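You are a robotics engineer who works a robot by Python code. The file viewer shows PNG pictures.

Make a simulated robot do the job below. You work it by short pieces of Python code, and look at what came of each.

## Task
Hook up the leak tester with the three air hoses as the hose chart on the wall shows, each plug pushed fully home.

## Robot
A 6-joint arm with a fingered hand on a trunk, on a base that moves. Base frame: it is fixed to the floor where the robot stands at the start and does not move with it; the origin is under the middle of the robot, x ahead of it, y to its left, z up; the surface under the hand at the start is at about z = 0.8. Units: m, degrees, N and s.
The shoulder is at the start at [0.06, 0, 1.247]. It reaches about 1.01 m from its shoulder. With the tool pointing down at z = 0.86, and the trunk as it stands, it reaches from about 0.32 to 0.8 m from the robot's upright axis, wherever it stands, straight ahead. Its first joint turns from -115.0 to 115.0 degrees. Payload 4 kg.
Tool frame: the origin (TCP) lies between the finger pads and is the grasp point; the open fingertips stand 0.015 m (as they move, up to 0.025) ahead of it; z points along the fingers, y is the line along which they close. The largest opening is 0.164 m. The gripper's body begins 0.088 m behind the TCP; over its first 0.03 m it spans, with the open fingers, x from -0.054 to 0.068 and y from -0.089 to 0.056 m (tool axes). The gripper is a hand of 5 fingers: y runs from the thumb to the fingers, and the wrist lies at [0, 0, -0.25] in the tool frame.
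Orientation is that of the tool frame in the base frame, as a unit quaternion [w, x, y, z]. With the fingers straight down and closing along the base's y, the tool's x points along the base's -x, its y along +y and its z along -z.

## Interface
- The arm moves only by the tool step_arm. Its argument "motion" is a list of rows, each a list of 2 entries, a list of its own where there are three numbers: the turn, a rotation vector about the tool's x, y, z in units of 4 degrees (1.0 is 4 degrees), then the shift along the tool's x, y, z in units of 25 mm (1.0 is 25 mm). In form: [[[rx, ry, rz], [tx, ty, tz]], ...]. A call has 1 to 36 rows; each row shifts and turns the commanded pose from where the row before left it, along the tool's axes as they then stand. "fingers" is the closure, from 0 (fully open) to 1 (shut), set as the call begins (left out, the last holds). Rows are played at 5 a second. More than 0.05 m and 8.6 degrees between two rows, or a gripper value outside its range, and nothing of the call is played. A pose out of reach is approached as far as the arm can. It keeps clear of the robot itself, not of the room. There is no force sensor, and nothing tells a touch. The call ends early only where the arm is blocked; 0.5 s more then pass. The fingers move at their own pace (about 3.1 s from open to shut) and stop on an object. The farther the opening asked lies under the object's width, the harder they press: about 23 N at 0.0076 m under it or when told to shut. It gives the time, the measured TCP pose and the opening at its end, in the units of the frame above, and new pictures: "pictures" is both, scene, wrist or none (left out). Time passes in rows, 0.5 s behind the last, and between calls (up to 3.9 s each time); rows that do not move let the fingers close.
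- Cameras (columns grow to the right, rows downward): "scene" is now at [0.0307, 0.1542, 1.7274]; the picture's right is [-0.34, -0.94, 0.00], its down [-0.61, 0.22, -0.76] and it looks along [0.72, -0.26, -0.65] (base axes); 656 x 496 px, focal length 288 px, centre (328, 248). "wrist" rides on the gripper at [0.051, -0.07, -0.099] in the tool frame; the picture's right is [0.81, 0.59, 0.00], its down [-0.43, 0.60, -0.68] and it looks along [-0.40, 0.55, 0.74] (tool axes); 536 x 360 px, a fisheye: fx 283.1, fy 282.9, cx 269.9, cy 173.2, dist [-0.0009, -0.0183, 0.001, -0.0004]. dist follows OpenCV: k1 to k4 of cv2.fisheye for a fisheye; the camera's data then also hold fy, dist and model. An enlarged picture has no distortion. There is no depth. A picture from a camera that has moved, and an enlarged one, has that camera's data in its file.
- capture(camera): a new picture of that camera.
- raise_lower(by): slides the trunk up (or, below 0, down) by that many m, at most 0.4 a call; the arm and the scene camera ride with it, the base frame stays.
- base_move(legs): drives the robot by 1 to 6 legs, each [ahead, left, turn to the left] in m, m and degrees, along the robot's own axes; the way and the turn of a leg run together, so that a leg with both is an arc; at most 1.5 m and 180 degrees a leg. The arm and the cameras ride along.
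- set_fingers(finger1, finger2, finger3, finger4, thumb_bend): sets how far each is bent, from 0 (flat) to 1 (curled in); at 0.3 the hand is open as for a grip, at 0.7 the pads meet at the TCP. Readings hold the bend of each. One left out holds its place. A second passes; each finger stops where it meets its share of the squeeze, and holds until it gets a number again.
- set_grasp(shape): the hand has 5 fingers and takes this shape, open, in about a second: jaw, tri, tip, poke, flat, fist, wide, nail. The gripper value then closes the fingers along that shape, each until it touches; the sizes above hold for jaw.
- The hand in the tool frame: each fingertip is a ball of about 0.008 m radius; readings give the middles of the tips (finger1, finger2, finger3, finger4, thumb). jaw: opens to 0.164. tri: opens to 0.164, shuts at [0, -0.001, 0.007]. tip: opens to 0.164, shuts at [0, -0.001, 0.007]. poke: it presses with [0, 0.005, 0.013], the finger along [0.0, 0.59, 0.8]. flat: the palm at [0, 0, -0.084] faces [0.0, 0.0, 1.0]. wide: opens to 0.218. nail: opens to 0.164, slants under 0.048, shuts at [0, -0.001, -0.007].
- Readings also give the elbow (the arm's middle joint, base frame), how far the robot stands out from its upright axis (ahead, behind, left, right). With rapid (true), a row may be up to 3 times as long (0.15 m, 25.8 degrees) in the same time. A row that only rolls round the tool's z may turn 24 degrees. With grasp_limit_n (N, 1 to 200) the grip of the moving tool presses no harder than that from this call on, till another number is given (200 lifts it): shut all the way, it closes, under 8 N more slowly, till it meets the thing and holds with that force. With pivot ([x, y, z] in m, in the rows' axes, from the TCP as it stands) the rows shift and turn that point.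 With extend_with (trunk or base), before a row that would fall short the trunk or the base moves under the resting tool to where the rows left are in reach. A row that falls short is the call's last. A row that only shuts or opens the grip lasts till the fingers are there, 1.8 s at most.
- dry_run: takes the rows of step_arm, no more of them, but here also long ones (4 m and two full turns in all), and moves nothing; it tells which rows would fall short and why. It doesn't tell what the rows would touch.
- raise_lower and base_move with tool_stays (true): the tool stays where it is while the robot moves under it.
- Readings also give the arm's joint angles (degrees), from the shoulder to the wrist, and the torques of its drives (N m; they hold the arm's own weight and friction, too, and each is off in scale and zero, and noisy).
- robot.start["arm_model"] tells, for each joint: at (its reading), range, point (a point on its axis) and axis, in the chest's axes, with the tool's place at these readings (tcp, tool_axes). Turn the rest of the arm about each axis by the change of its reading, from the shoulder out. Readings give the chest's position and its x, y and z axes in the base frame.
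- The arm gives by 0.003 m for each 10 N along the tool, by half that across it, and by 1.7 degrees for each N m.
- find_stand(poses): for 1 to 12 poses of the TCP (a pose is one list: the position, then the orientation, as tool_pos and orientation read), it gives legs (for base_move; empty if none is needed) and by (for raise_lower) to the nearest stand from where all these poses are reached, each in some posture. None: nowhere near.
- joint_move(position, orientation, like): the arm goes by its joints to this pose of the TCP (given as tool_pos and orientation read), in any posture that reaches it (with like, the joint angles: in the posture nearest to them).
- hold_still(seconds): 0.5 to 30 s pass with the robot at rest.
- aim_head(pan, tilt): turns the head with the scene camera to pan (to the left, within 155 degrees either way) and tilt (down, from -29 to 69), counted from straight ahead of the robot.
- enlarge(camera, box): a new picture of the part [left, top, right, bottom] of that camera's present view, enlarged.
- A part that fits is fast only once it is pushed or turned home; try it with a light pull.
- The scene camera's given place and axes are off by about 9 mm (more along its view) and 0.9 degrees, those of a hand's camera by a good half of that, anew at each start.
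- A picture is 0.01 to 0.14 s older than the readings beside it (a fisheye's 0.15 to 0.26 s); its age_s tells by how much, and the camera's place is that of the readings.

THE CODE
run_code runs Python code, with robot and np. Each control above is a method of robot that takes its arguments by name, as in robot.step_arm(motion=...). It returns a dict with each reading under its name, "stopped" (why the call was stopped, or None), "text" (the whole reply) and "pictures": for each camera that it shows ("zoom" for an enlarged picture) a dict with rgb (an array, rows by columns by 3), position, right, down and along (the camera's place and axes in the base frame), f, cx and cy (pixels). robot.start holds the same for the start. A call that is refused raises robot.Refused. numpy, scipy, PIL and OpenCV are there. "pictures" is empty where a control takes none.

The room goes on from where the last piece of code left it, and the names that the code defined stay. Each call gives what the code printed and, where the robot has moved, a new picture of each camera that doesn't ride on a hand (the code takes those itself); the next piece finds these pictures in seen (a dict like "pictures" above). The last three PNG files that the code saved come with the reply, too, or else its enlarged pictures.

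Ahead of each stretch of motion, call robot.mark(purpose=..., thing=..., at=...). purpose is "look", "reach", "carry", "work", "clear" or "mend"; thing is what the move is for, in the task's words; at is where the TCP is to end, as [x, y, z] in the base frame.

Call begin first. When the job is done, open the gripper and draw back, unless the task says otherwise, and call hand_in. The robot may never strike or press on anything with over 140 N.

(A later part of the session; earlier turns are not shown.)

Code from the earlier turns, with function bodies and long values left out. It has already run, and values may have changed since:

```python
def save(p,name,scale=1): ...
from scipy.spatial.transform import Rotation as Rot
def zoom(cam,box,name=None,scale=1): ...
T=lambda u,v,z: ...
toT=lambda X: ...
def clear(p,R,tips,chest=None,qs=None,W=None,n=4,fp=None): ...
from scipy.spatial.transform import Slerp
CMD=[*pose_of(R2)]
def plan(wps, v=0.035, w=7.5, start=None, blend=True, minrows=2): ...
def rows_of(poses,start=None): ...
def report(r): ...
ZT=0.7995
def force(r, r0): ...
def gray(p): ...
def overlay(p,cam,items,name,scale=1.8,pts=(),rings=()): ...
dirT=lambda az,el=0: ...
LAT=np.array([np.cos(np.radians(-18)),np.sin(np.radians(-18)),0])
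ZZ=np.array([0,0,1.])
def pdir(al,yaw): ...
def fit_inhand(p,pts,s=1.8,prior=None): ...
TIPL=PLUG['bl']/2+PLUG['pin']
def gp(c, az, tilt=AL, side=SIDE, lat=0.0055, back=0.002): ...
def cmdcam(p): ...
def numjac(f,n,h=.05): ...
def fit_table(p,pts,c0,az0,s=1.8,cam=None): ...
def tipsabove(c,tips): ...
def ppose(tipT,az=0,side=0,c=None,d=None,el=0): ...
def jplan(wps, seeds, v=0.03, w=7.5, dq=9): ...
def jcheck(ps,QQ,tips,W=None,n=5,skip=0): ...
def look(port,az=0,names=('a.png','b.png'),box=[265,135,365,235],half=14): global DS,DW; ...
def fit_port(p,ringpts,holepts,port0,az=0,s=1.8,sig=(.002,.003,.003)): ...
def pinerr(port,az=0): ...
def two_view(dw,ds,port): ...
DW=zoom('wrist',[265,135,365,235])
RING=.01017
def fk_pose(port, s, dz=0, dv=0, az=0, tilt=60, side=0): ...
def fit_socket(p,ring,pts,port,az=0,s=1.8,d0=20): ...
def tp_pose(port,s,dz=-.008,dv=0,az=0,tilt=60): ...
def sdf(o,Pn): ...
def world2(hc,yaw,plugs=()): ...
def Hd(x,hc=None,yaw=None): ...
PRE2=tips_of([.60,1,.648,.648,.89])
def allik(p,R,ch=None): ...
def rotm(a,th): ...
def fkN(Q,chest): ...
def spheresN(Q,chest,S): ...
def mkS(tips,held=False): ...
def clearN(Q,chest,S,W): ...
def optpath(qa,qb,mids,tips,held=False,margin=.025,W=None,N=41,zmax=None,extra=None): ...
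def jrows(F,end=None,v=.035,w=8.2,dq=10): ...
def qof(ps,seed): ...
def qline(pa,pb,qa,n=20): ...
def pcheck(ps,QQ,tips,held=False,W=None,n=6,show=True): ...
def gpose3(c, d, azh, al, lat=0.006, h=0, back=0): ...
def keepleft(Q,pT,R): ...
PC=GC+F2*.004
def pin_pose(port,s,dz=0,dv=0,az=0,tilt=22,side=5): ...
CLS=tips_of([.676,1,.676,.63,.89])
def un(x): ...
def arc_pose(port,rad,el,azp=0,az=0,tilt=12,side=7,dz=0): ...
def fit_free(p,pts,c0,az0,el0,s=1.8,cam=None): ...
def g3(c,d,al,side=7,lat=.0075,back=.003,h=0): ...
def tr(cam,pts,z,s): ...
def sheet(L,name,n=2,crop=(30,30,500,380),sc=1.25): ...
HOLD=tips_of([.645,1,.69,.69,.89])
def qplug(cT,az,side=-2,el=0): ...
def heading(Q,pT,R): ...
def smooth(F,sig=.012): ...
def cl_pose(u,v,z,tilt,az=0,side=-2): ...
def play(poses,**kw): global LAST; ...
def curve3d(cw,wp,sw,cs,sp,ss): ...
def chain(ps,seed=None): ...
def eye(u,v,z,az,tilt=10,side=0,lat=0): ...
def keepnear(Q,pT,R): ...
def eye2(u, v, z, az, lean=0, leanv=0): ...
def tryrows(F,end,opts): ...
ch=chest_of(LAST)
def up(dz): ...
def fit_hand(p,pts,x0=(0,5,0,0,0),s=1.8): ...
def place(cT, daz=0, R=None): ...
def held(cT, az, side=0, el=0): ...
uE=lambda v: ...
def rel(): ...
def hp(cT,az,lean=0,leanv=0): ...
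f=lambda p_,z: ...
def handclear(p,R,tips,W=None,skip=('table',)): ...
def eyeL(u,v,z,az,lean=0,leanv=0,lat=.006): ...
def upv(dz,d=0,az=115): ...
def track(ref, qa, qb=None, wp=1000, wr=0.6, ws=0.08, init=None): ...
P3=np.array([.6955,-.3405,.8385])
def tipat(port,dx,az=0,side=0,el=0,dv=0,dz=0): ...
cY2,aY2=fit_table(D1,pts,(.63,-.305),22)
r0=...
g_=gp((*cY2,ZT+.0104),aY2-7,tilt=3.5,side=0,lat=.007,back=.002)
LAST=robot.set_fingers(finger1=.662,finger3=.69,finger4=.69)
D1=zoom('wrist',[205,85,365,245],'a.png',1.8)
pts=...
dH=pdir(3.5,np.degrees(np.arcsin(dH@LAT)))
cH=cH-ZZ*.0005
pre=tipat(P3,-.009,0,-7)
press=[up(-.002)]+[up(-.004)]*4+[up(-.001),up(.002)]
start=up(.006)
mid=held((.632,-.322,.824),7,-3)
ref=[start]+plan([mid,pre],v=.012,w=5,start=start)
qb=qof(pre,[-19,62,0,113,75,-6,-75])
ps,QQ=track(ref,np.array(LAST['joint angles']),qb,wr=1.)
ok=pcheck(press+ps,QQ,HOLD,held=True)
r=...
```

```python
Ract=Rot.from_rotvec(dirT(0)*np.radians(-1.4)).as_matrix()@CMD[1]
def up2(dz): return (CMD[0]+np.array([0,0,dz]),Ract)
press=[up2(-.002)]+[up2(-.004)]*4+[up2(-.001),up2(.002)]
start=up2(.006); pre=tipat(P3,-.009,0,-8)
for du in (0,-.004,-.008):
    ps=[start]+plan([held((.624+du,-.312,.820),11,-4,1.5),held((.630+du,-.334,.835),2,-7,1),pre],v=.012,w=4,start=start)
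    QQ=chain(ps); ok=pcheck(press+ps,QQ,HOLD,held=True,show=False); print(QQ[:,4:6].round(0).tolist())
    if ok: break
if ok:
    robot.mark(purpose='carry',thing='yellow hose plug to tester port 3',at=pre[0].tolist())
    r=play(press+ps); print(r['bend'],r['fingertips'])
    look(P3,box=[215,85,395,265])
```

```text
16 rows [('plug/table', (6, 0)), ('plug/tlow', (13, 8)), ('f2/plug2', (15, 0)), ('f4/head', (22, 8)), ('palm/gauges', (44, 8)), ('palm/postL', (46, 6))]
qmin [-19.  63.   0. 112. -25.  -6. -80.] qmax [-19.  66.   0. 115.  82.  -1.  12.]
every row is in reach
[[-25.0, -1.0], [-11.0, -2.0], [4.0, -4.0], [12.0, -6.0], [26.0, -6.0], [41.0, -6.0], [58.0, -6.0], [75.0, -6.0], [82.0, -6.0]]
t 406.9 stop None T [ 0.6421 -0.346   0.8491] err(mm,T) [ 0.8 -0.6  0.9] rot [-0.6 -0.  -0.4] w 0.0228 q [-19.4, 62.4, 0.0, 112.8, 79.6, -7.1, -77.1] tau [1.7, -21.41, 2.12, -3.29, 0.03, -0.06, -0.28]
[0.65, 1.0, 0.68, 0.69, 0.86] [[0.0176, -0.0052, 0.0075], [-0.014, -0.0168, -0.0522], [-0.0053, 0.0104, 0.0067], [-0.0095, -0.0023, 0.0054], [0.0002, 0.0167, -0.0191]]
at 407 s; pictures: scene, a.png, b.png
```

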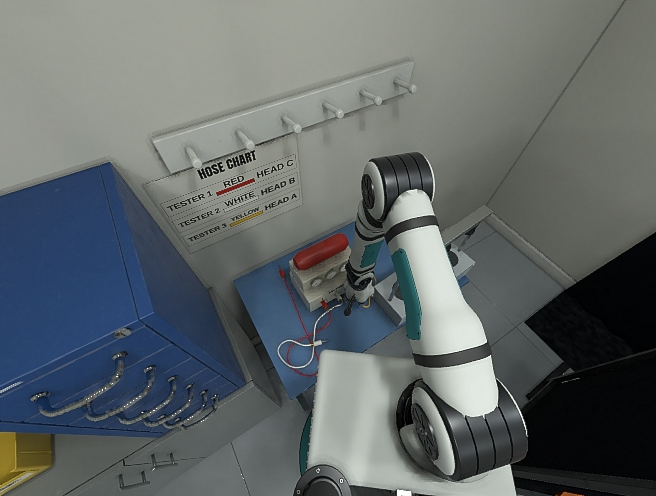

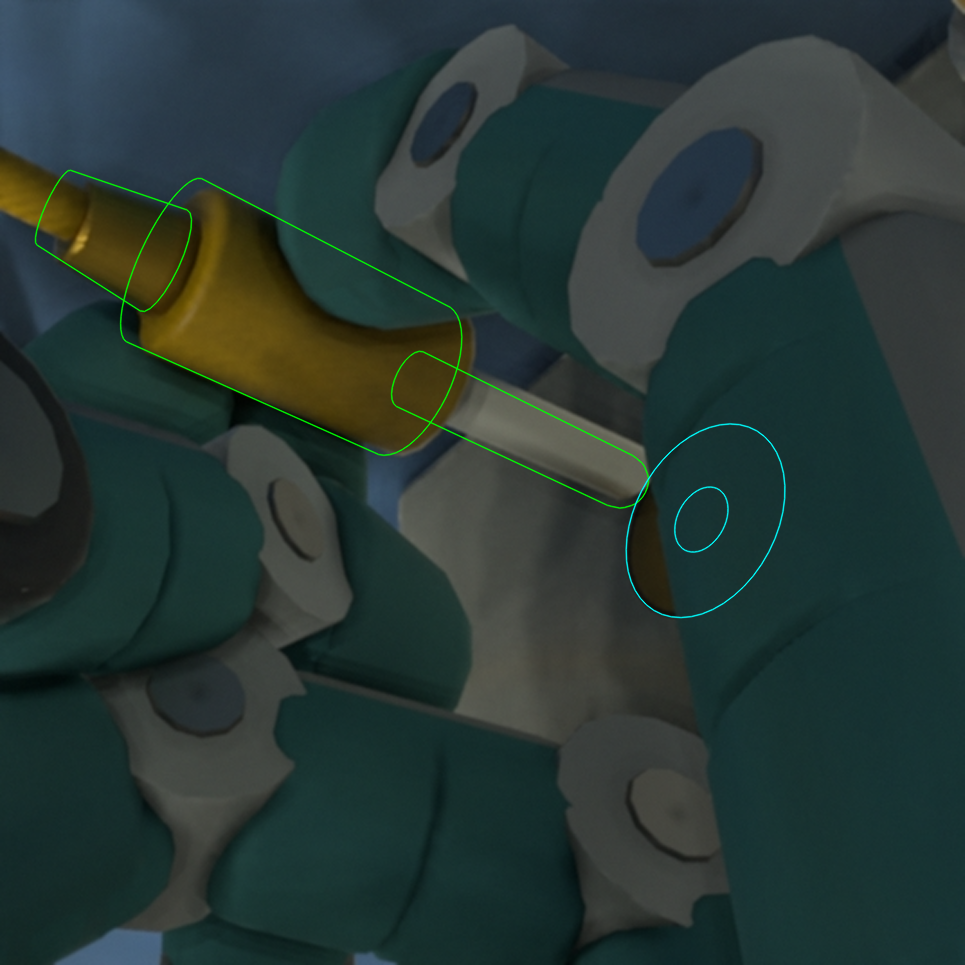

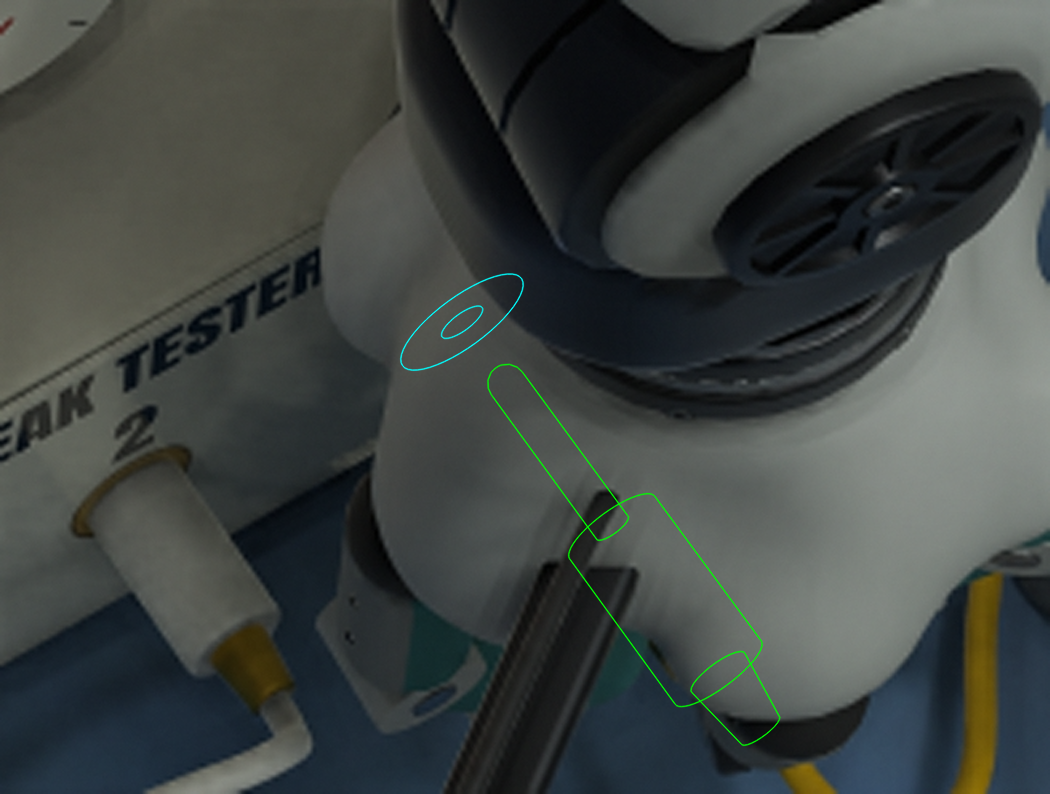

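```python
save(DW,'a.png',1.8)
pts=dict(bar=[(222,188),(250,200),(275,214),(138,325),(148,352),(270,405),(395,456),(425,447),(462,395),(475,345),(470,322),(195,197)],pin=[(480,373),(560,410),(635,446),(450,432),(535,470),(620,505)],fer=[(85,182),(130,195),(175,207),(48,255),(90,285),(135,311)])
cH,dH,cam=fit_inhand(DW,pts,prior={3:(3.5,1.5)}); rel(); overlay(DW,cmdcam(DW),[(CMD[0]+CMD[1]@cH,CMD[1]@dH)],'b.png',rings=[(T(*P3),dirT(0),.011)])
print('tip',toT(CMD[0]+CMD[1]@(cH+dH*TIPL))-P3, toT(CMD[1]@dH))
```

```text
fwd,left,out(mm),alpha,yaw [1.9 6.6 2.  3.3 4.3] sd [0.3 0.3 0.6 1.3 0.9] maxres 2.8
0 axial -0.6 lat 11.8 out -1.2 dist 11.9
2 axial 5.0 lat -15.3 out -2.4 dist 15.5
3 axial -8.4 lat -14.3 out -2.9 dist 14.7
4 axial 11.5 lat -12.5 out -28.5 dist 31.2
tip [-0.0078  0.0014  0.0003] [ 0.9997  0.0229 -0.    ]
at 407 s; pictures: a.png, b.png
```

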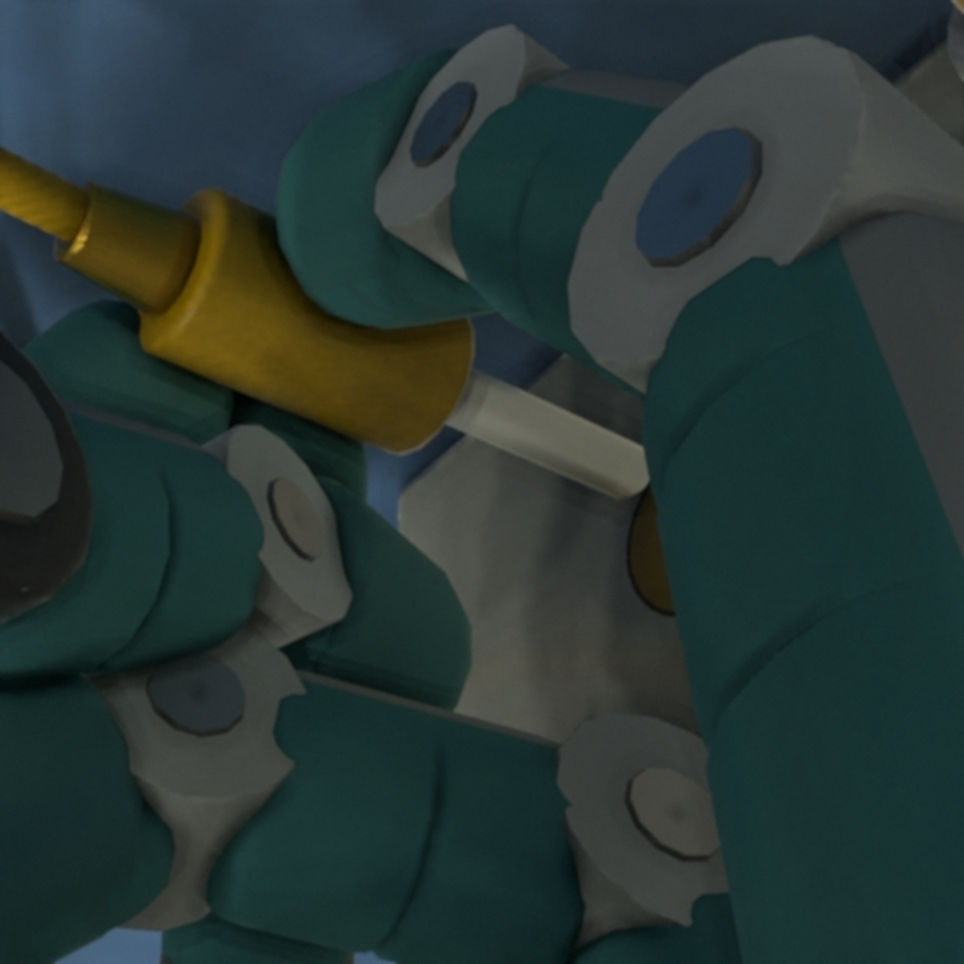

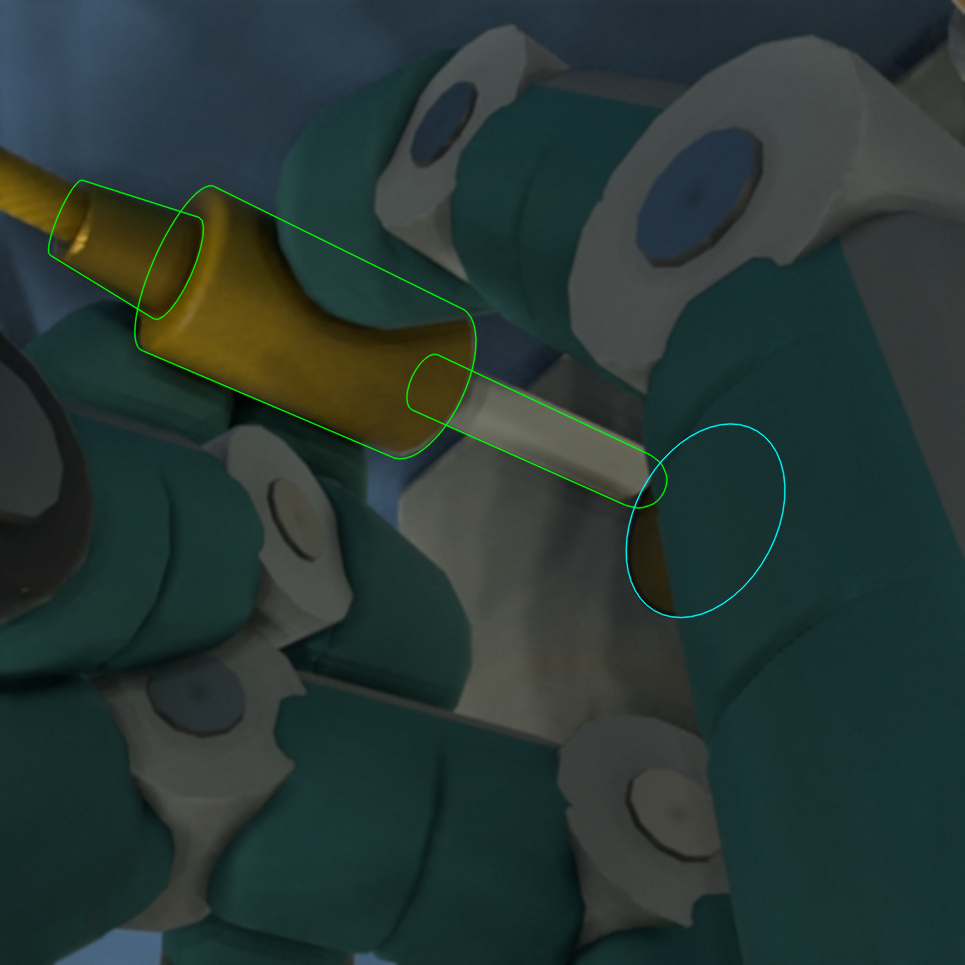

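```python
r0=LAST
robot.mark(purpose='work',thing='yellow plug into tester port 3',at=tipat(P3,.016,0,-8)[0].tolist())
ps=[tipat(P3,dx,0,-8) for dx in(-.005,-.003,-.001,.001,.003,.005,.007)]
r=play(ps); print(r['bend'],r['fingertips'],force(r,r0))
look(P3,box=[215,85,395,265])
```

```text
t 409.4 stop None T [ 0.6564 -0.3475  0.8485] err(mm,T) [ 0.4 -1.8  0.6] rot [-0.6  0.1  0.1] w 0.0239 q [-20.1, 62.9, 0.0, 110.4, 97.3, -7.2, -93.4] tau [1.21, -22.12, 2.08, -2.69, 0.06, -0.04, -0.22]
[0.65, 1.0, 0.68, 0.69, 0.88] [[0.0176, -0.0052, 0.0075], [-0.0144, -0.017, -0.0514], [-0.0052, 0.0097, 0.0058], [-0.0095, -0.0023, 0.0054], [0.0003, 0.0179, -0.0193]] [-1.3  1.3  3.6]
at 409 s; pictures: scene, a.png, b.png
```

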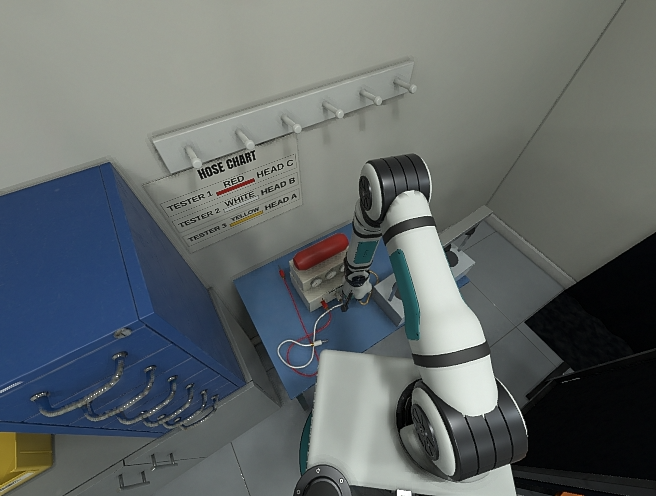

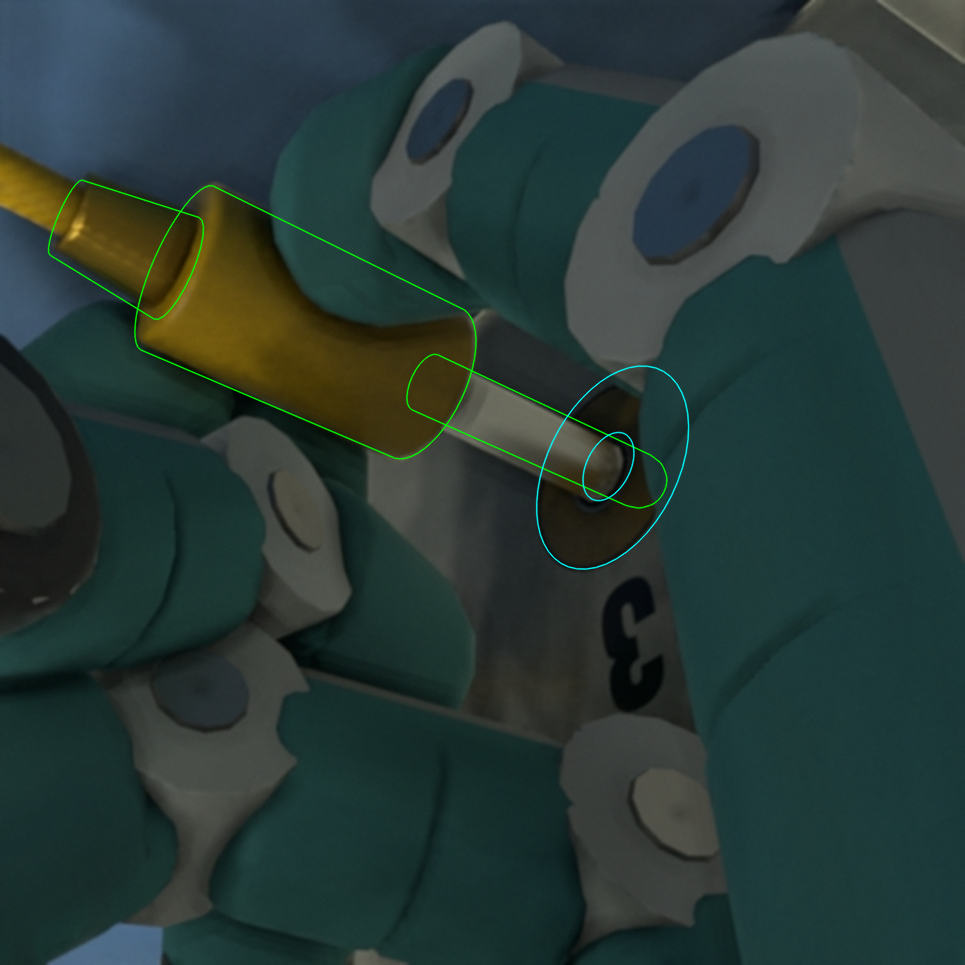

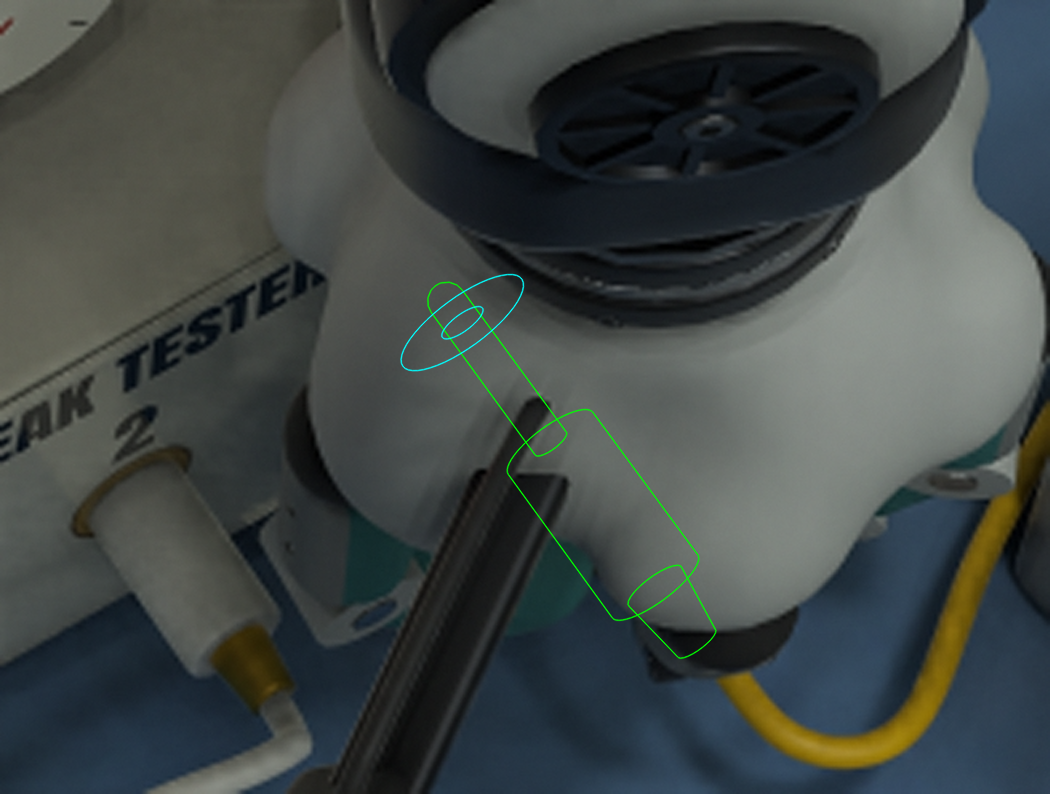

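```python
def pitched(pose,deg,az=0):
    # pitch the hand nose-up about the barrel centre (the plug stays, pivoting in the grip)
    c=pose[0]+pose[1]@cH; Rr=Rot.from_rotvec(-dirT(az+90)*np.radians(deg)).as_matrix(); R=Rr@pose[1]; return (c-R@cH,R)
steps=[(.009,0),(.011,.5),(.013,2),(.015,4),(.017,6),(.0185,7.5),(.020,9),(.020,9)]
ps=[pitched(tipat(P3,dx,0,-8,dz=.0005),dg) for dx,dg in steps]
QQ=chain(ps); print(QQ[:,4:6].round(0).tolist())
for p_,q_ in zip(ps[::2],QQ[::2]): print(clear(*p_,HOLD,ch,q_,n=4)[2])
print(robot.dry_run(motion=rows_of(ps))['text'].split('\n')[0])
```

```text
[[102.0, -7.0], [98.0, -6.0], [79.0, -6.0], [53.0, -7.0], [34.0, -8.0], [24.0, -10.0], [18.0, -12.0], [18.0, -12.0]]
[('f2/tlow', 7), ('f3/tlow', 13), ('f1/plug2', 15), ('f5/tlow', 20)]
[('f2/tlow', 6), ('f3/tlow', 10), ('f1/plug2', 15), ('f5/tlow', 18)]
[('f2/tlow', 5), ('f3/tlow', 10), ('f1/plug2', 14), ('f5/tlow', 16)]
[('f2/tlow', 5), ('f3/tlow', 10), ('f1/plug2', 14), ('f5/tlow', 15)]
every row is in reach
at 409 s; pictures: scene
```

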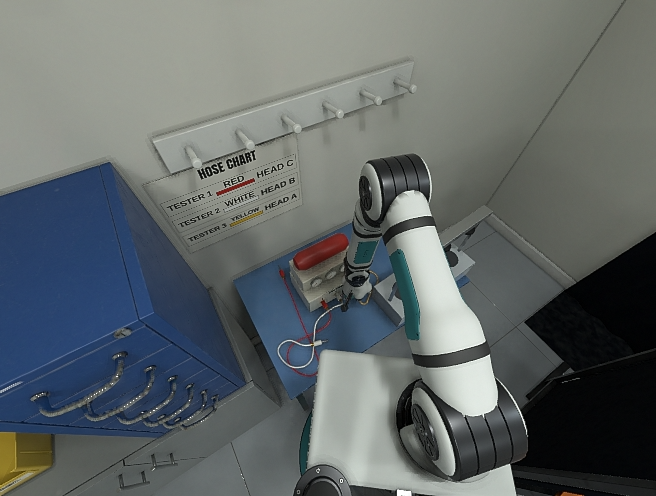

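```python
steps=[(.009,0),(.011,.5),(.012,1.2),(.013,2),(.014,2.8),(.015,3.7),(.016,4.6),(.017,5.5),(.018,6.4),(.019,7.3),(.020,8)]
ps=[pitched(tipat(P3,dx,0,-8,dz=.0005),dg) for dx,dg in steps]
r=play(ps); print(r['bend'],r['fingertips'],force(r,r0))
DW=zoom('wrist',[215,85,395,265],'a.png',1.8)
```

```text
t 412.0 stop None T [ 0.667  -0.3465  0.8496] err(mm,T) [-0.7 -0.8  1.7] rot [-0.2  0.1  0. ] w 0.024 q [-18.9, 62.9, 0.0, 113.4, 23.8, -10.5, -20.0] tau [1.66, -22.21, 2.02, -3.8, 0.13, -0.52, -0.29]
[0.65, 1.0, 0.68, 0.67, 0.89] [[0.0164, -0.0073, 0.0075], [-0.0144, -0.017, -0.0514], [-0.0069, 0.0096, 0.0079], [-0.0126, -0.0034, 0.0081], [-0.0008, 0.0179, -0.0177]] [ 0.8 -0.9  0.8]
at 412 s; pictures: scene, a.png
```

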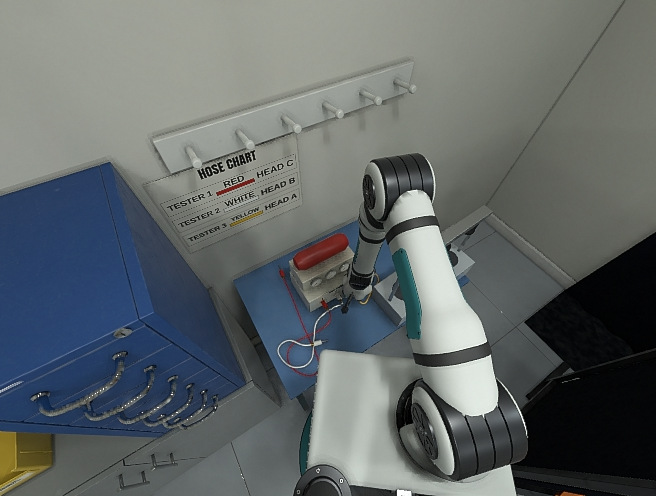

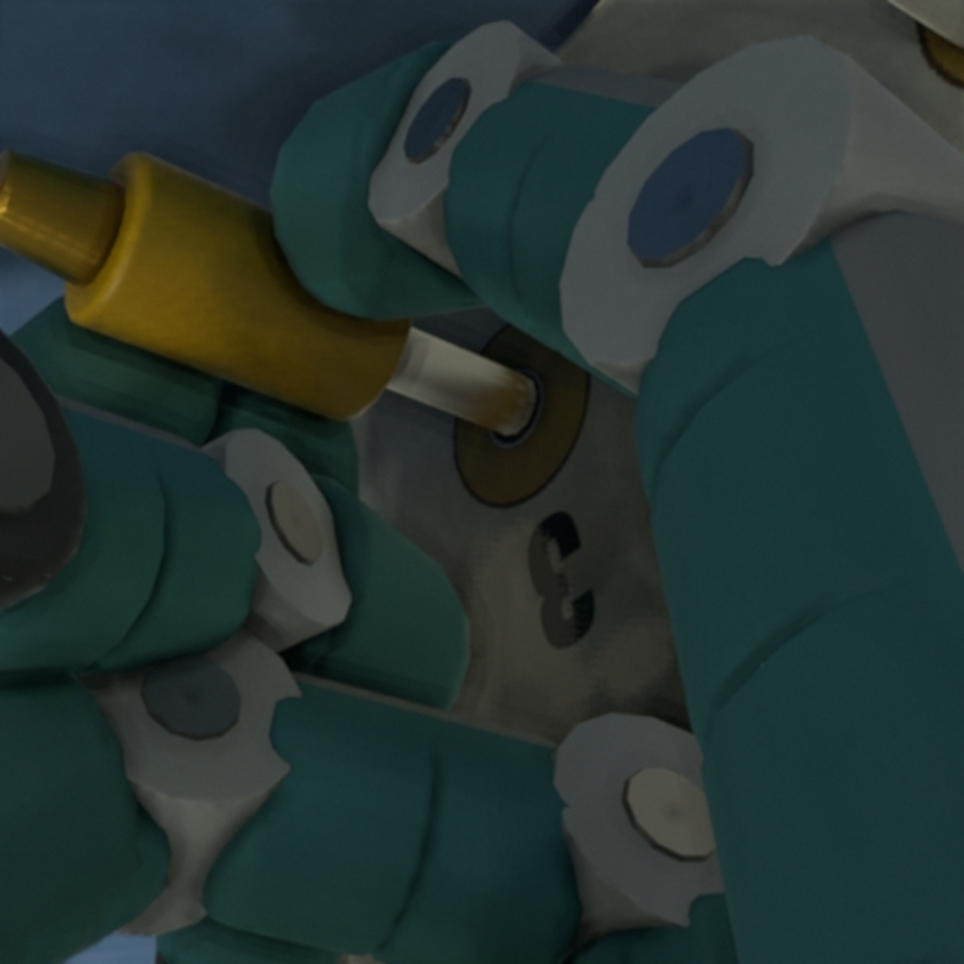

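```python
ring=[(456,425),(460,470),(478,498),(505,506),(545,485),(575,440),(587,385),(490,342)]
pts=dict(bar=[(140,153),(200,180),(265,210),(65,300),(80,327),(210,372),(340,418),(370,408),(400,360),(410,330),(118,163)],pin=[(420,329),(470,350),(520,372),(392,391),(445,411),(500,432)],fer=[(15,153),(60,166),(100,177),(10,250),(60,277)])
(Xp,c_in,d_in),x_=fit_socket(DW,ring,pts,P3,0,d0=15)
cH=CMD[1].T@(c_in-CMD[0]); dH=CMD[1].T@d_in; rel()
```

```text
port offset [ 3.1 -1.3  0.2] depth 10.2 yaw -1.8 pitch 2.4 sd [0.9 0.8 0.8 0.9 1.5 1.5] maxres 2.9
0 axial 3.4 lat 11.6 out -2.2 dist 11.8
2 axial 10.6 lat -16.2 out -2.9 dist 16.5
3 axial -3.3 lat -16.8 out -0.5 dist 16.8
4 axial 16.4 lat -13.2 out -29.4 dist 32.7
at 412 s; pictures: none, as the robot has not moved
```

```python
base=tuple(CMD); r1=LAST
ps=[pitched((base[0]+dirT(0)*dx+np.array([0,0,dz]),base[1]),dg) for dx,dg,dz in [(.002,2,0),(.0045,4,0),(.007,6,0),(.009,8,0),(.010,9,0)]]
QQ=chain(ps); print(QQ[:,4:6].round(0).tolist())
for p_,q_ in zip(ps[::2],QQ[::2]): print(clear(*p_,HOLD,ch,q_,n=4)[2])
r=play(ps); print(r['bend'],r['fingertips'],force(r,r1))
DW=zoom('wrist',[205,65,385,245],'a.png',1.8)
```

```text
[[15.0, -13.0], [9.0, -15.0], [6.0, -18.0], [3.0, -21.0], [2.0, -22.0]]
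[('f2/tlow', 4), ('f3/tlow', 9), ('f5/tlow', 14), ('f1/plug2', 14)]
[('f2/tlow', 3), ('f3/tlow', 7), ('f5/tlow', 12), ('f1/tlow', 13)]
[('f2/tlow', 3), ('f3/tlow', 6), ('f1/tlow', 10), ('f5/tlow', 11)]
t 413.5 stop None T [ 0.6769 -0.348   0.8499] err(mm,T) [ 0.9 -2.3  1.7] rot [-0.4 -0.3 -0.3] w 0.0221 q [-17.4, 64.0, 0.0, 116.6, 2.4, -22.8, 0.8] tau [0.88, -19.55, 1.99, -1.3, 0.02, -0.01, -0.23]
[0.65, 1.0, 0.68, 0.68, 0.87] [[0.0162, -0.0021, 0.0071], [-0.0144, -0.0178, -0.0512], [-0.0059, 0.0085, 0.0067], [-0.0108, -0.0045, 0.0084], [-0.0008, 0.0179, -0.0177]] [-2.   2.4 -1.3]
at 413 s; pictures: scene, a.png
```

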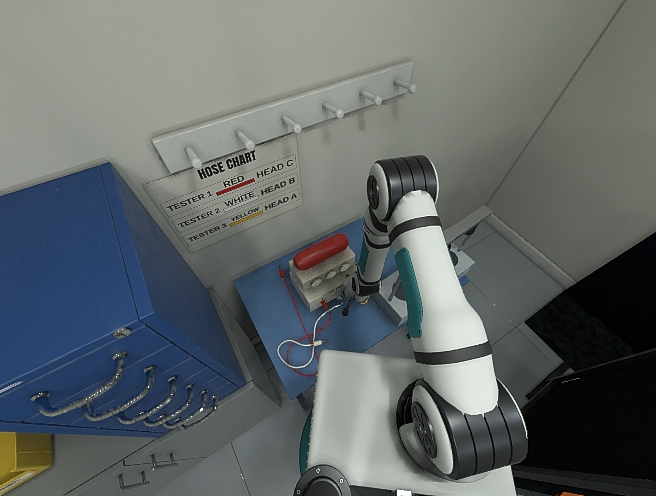

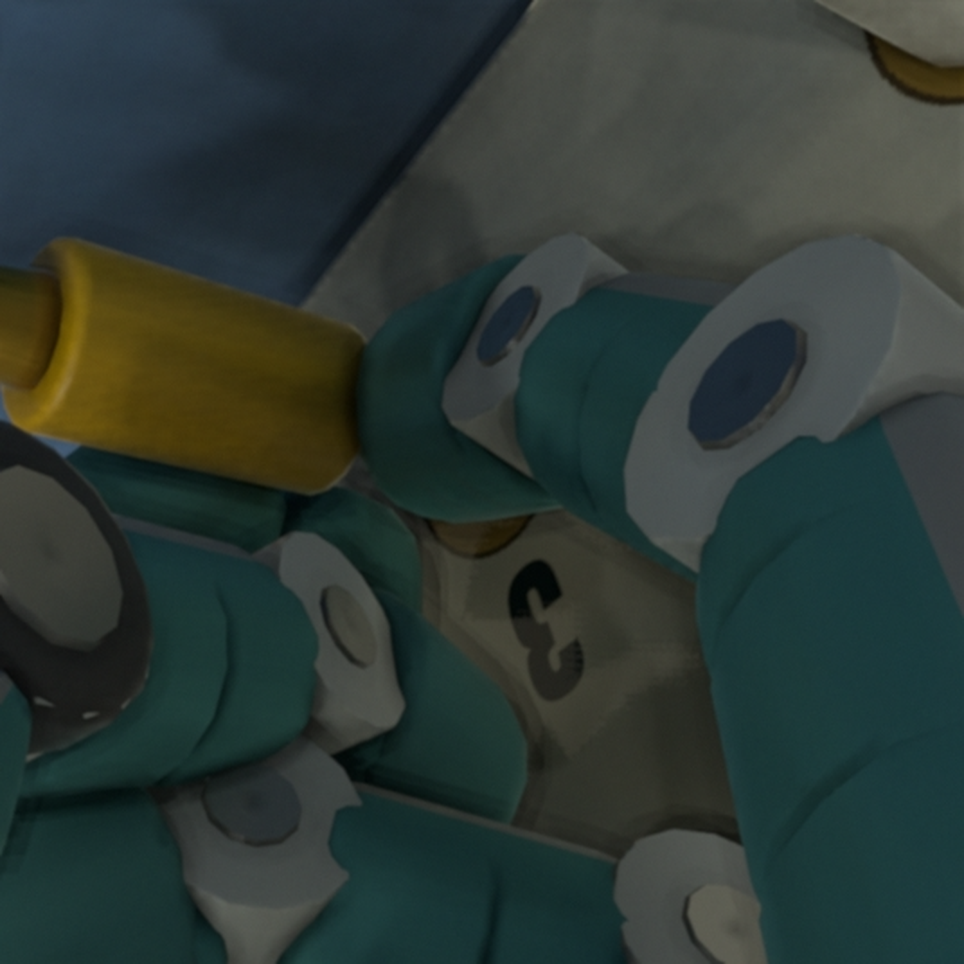

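```python
LAST=robot.set_fingers(finger1=.595,finger3=.655,finger4=.635); print(LAST['bend'],LAST['fingertips']); report(LAST)
DW=zoom('wrist',[175,65,355,245],'a.png',1.8)
print(PC, toT(CMD[1][:,2]))
```

```text
[0.59, 1.0, 0.65, 0.64, 0.87] [[0.0286, -0.0076, 0.0067], [-0.0124, -0.0174, -0.0495], [-0.0108, 0.0144, 0.0072], [-0.0183, -0.0069, 0.0083], [-0.001, 0.0169, -0.0164]]
t 414.8 stop None T [ 0.6754 -0.3467  0.8489] err(mm,T) [-0.7 -1.   0.7] rot [-0.3 -0.2 -0.2] w 0.029 q [-17.4, 64.0, 0.0, 116.7, 2.3, -22.9, 1.0] tau [0.91, -21.45, 2.0, -2.63, -0.03, -0.51, -0.28]
[0.0024 0.0032 0.0068] [ 0.3443 -0.1389 -0.9285]
at 415 s; pictures: scene, a.png
```

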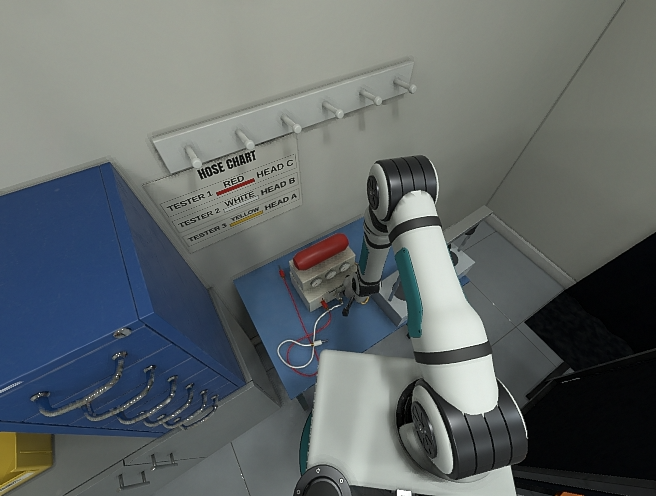

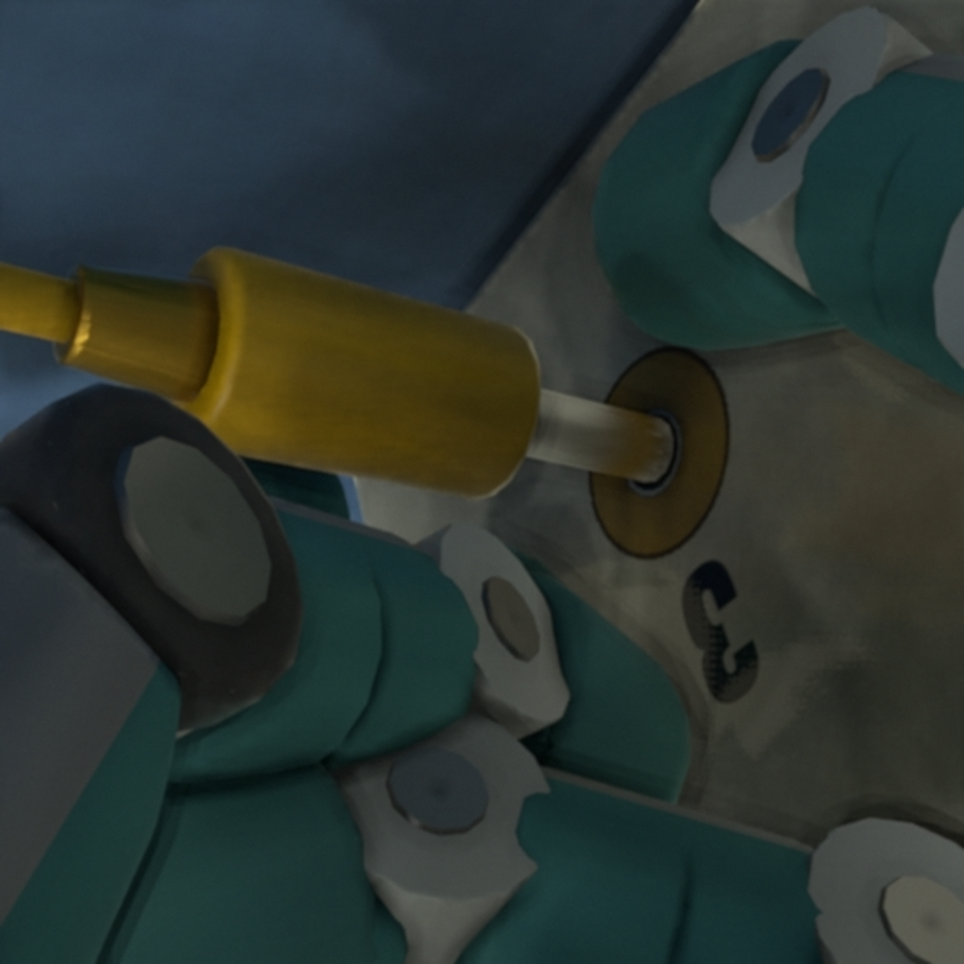

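```python
ring=[(591,490),(603,533),(643,557),(690,535),(720,485),(729,425),(715,372),(675,347),(635,362),(610,395)]
pts=dict(bar=[(225,247),(360,287),(510,325),(535,355),(537,420),(515,475),(480,496),(370,476),(250,456),(197,265)],pin=[(548,391),(600,402),(645,412),(530,458),(580,469),(630,480)],fer=[(82,268),(140,274),(195,281),(58,360),(120,381),(175,399)])
(Xp,c_in,d_in),x_=fit_socket(DW,ring,pts,P3,0,d0=11)
overlay(DW,cmdcam(DW),[(c_in,d_in)],'a.png',rings=[(Xp,dirT(0),RING)])
print('rear face',toT(c_in-d_in*.0135)-toT(Xp),'ferrule end',toT(c_in-d_in*.024)-toT(Xp))
```

```text
port offset [ 1.3 -0.1 -0.1] depth 11.0 yaw 0.0 pitch 1.8 sd [0.6 0.5 0.5 0.6 1.1 1.1] maxres 3.3
rear face [-0.0461 -0.     -0.0015] ferrule end [-0.0566 -0.     -0.0018]
at 415 s; pictures: a.png
```

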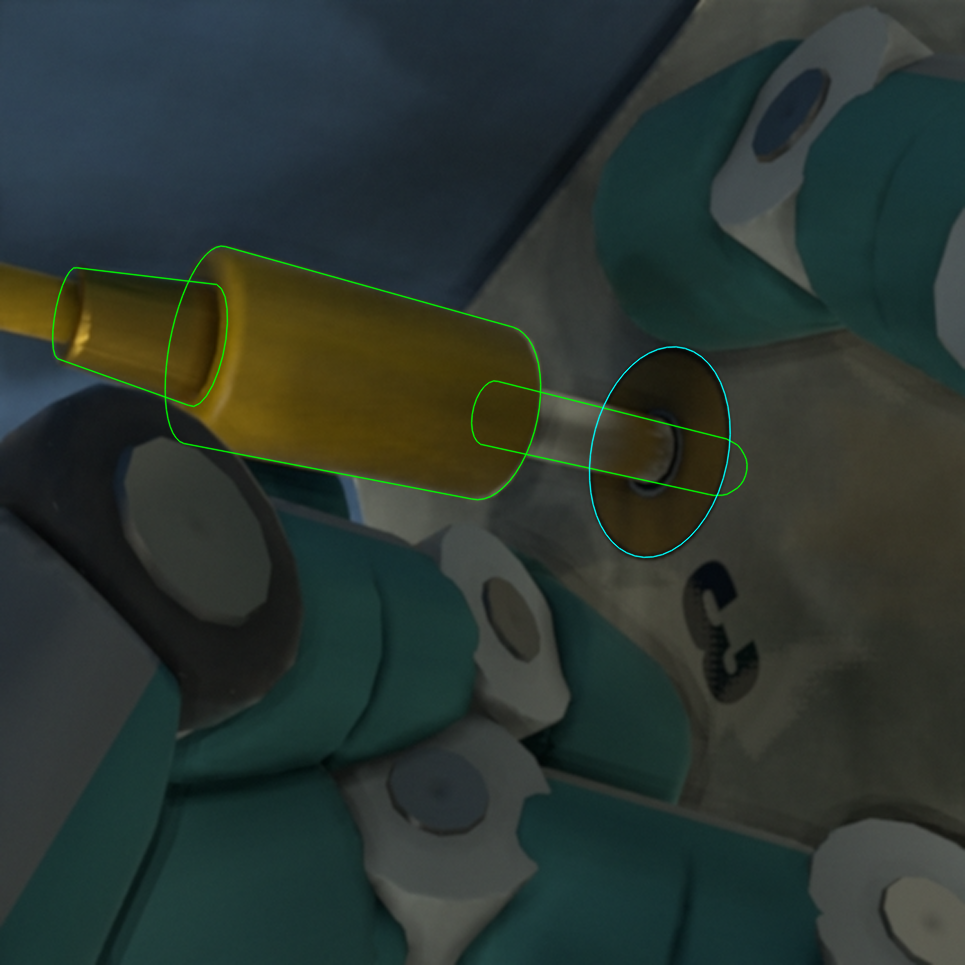

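```python
P3b=np.array([.6965,-.3405,.8385]); s0=.0302-.011+.037
pp_=pin_pose(P3b,s0,dz=-.001,dv=0,az=0,tilt=22,side=-5)
sl=Slerp([0,1],Rot.from_matrix([CMD[1],pp_[1]])); midp=((CMD[0]+pp_[0])/2+np.array([0,0,.004]),sl(.5).as_matrix())
ps=plan([midp,pp_],v=.008,w=4); QQ=chain(ps); TP=[np.array(t) for t in LAST['fingertips']]; TP[1]=PRE2[1]; TP[4]=PRE2[4]
ok=pcheck(ps,QQ,TP); print(QQ[::2].round(0))
for p_ in ps[::2]+[ps[-1]]:
    o=[]
    for i in(0,2,3):
        t_=p_[0]+p_[1]@TP[i]-c_in; ax=t_@d_in; o.append((round(ax*1000),round(np.linalg.norm(t_-ax*d_in)*1000,1)))
    print(o)
for s_ in(.04,.025,.0165): print(clear(*pin_pose(P3b,s_+.008,tilt=22,side=-5),CLS,ch,QQ[-1],n=4)[2])
```

```text
8 rows [('f3/tlow', (4, 0)), ('f1/plug2', (7, 0)), ('f3/head', (11, 7)), ('f4/table', (22, 7)), ('palm/postL', (27, 7)), ('f2/gauges', (38, 0))]
qmin [-17.  64.   0. 117. -10. -29.   2.] qmax [-13.  65.   0. 122.   1. -23.  20.]
[[0.674, -0.345, 0.848], [0.655, -0.343, 0.849], [0.636, -0.34, 0.843]]
every row is in reach
[[-17.  64.   0. 117.   1. -23.   2.]
 [-16.  64.   0. 118.  -3. -24.   9.]
 [-15.  64.   0. 120.  -7. -27.  15.]
 [-13.  65.   0. 121.  -9. -29.  19.]]
[(17, np.float64(23.4)), (20, np.float64(22.9)), (-1, np.float64(20.1))]
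[(7, np.float64(25.1)), (7, np.float64(22.0)), (-13, np.float64(17.5))]
[(-6, np.float64(26.6)), (-8, np.float64(19.9)), (-28, np.float64(14.6))]
[(-16, np.float64(27.6)), (-20, np.float64(17.6)), (-40, np.float64(13.2))]
[(-18, np.float64(27.8)), (-23, np.float64(17.2)), (-42, np.float64(13.2))]
[('f3/head', 16), ('f1/plug2', 22), ('f4/table', 24), ('f4/head', 26)]
[('f1/plug2', 17), ('f2/tlow', 22), ('f3/head', 23), ('f4/table', 24)]
[('f2/tlow', 14), ('f1/plug2', 17), ('f3/tlow', 19), ('f1/tlow', 19)]
at 415 s; pictures: scene
```

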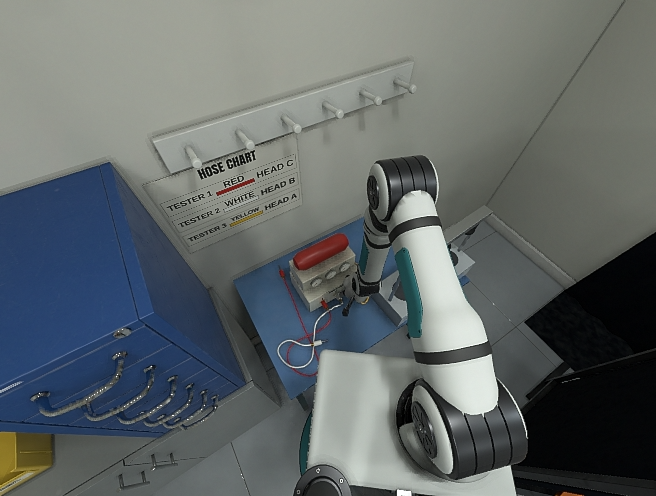

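```python
m1_=(CMD[0]+(pp_[0]-CMD[0])*.25+dirT(-90)*.003+np.array([0,0,.003]),sl(.2).as_matrix()); m2_=(CMD[0]+(pp_[0]-CMD[0])*.8+dirT(-90)*.003+np.array([0,0,.003]),sl(.75).as_matrix())
ps=plan([m1_,m2_,pp_],v=.008,w=4); QQ=chain(ps)
if pcheck(ps,QQ,TP,show=False):
    robot.mark(purpose='reach',thing='yellow plug: ferrule behind the barrel',at=pp_[0].tolist())
    r0=play(ps); print(r0['bend'])
    DW=zoom('wrist',[205,65,385,245]); overlay(DW,cmdcam(DW),[(c_in,d_in)],'a.png',rings=[(Xp,dirT(0),RING)])
```

```text
8 rows [('f3/tlow', (4, 0)), ('f1/plug2', (8, 0)), ('f3/head', (11, 6)), ('f4/table', (22, 7)), ('palm/postL', (27, 7)), ('f2/gauges', (38, 0))]
qmin [-17.  64.   0. 117. -10. -29.   2.] qmax [-13.  65.   0. 122.   1. -23.  20.]
every row is in reach
t 416.9 stop None T [ 0.6338 -0.3398  0.8423] err(mm,T) [-0.2  0.3  0. ] rot [-0.5  0.1 -0.1] w 0.0311 q [-13.1, 65.2, 0.0, 121.8, -8.7, -29.5, 18.8] tau [1.52, -20.19, 1.97, -0.4, 0.18, -0.01, -0.26]
[0.59, 1.0, 0.65, 0.64, 0.89]
at 417 s; pictures: scene, a.png
```

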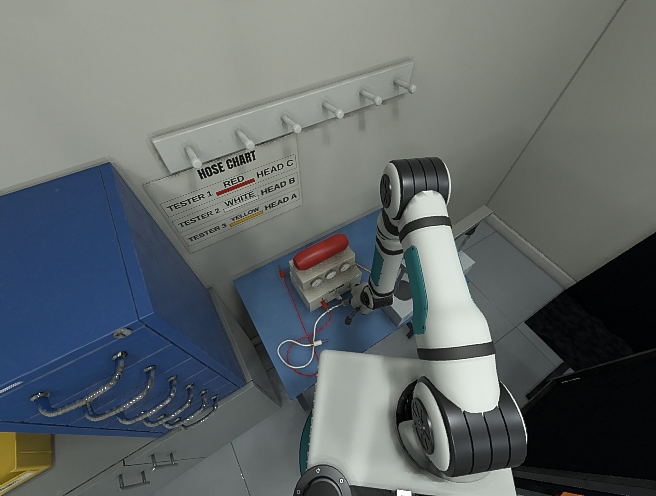

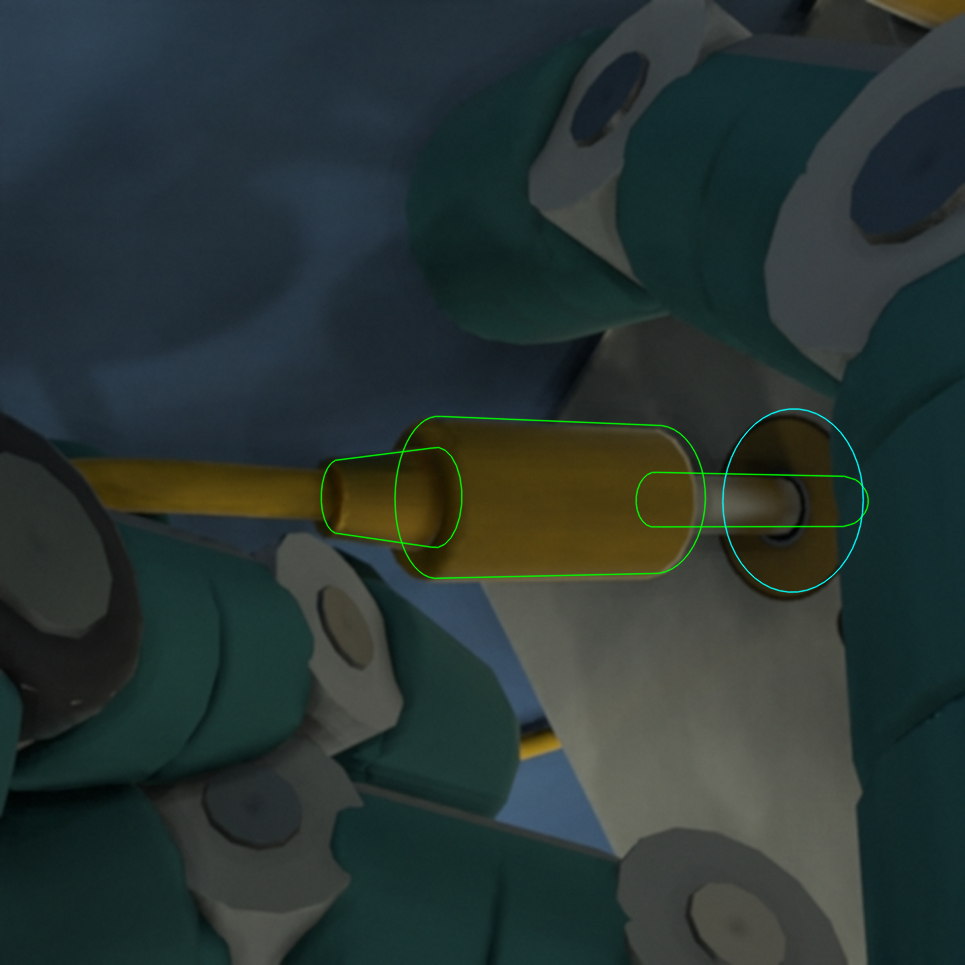

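```python
LAST=robot.set_fingers(finger1=.70,finger3=.70); print(LAST['bend'],LAST['fingertips']); report(LAST); print(force(LAST,r0))
D2=zoom('wrist',[205,65,385,245],'b.png',1.8)
robot.mark(purpose='work',thing='yellow plug: push home in tester port 3',at=pin_pose(P3b,.0245,tilt=22,side=-5)[0].tolist())
ps=[pin_pose(P3b,s_,dz=dz_,dv=.0003,tilt=22,side=-5) for s_,dz_ in zip(np.linspace(s0-.002,.036,9),np.linspace(-.0008,.0008,9))]
r=play(ps); print(r['bend'],r['fingertips'],force(r,r0))
DW=zoom('wrist',[205,65,385,245],'a.png',1.8)
```

```text
[0.67, 1.0, 0.69, 0.64, 0.88] [[0.012, -0.0042, 0.0076], [-0.0119, -0.0171, -0.0504], [-0.0055, 0.0062, 0.0074], [-0.0201, -0.0058, 0.0059], [-0.0001, 0.0171, -0.0173]]
t 418.2 stop None T [ 0.6339 -0.342   0.8433] err(mm,T) [-0.1 -1.9  1. ] rot [-0.6  0.  -0.1] w 0.0214 q [-13.1, 65.1, 0.0, 121.8, -8.7, -29.5, 18.8] tau [0.7, -18.47, 2.0, 0.12, 0.09, 0.12, -0.22]
[ 0.6  1.4 -3.1]
t 420.5 stop None T [ 0.6516 -0.3406  0.843 ] err(mm,T) [-2.7 -0.8 -1.1] rot [-0.5  0.3 -0.1] w 0.0176 q [-14.6, 64.9, 0.0, 119.5, -8.2, -26.6, 20.0] tau [0.79, -23.99, 2.02, -5.47, 0.03, -1.81, -0.3]
[0.71, 1.0, 0.69, 0.63, 0.91] [[0.0046, -0.0057, 0.0046], [-0.0131, -0.0168, -0.0503], [-0.009, 0.0053, 0.0079], [-0.0204, -0.0056, 0.0058], [0.0006, 0.0176, -0.0176]] [ 8.3 -1.2 -1. ]
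at 421 s; pictures: scene, b.png, a.png
```

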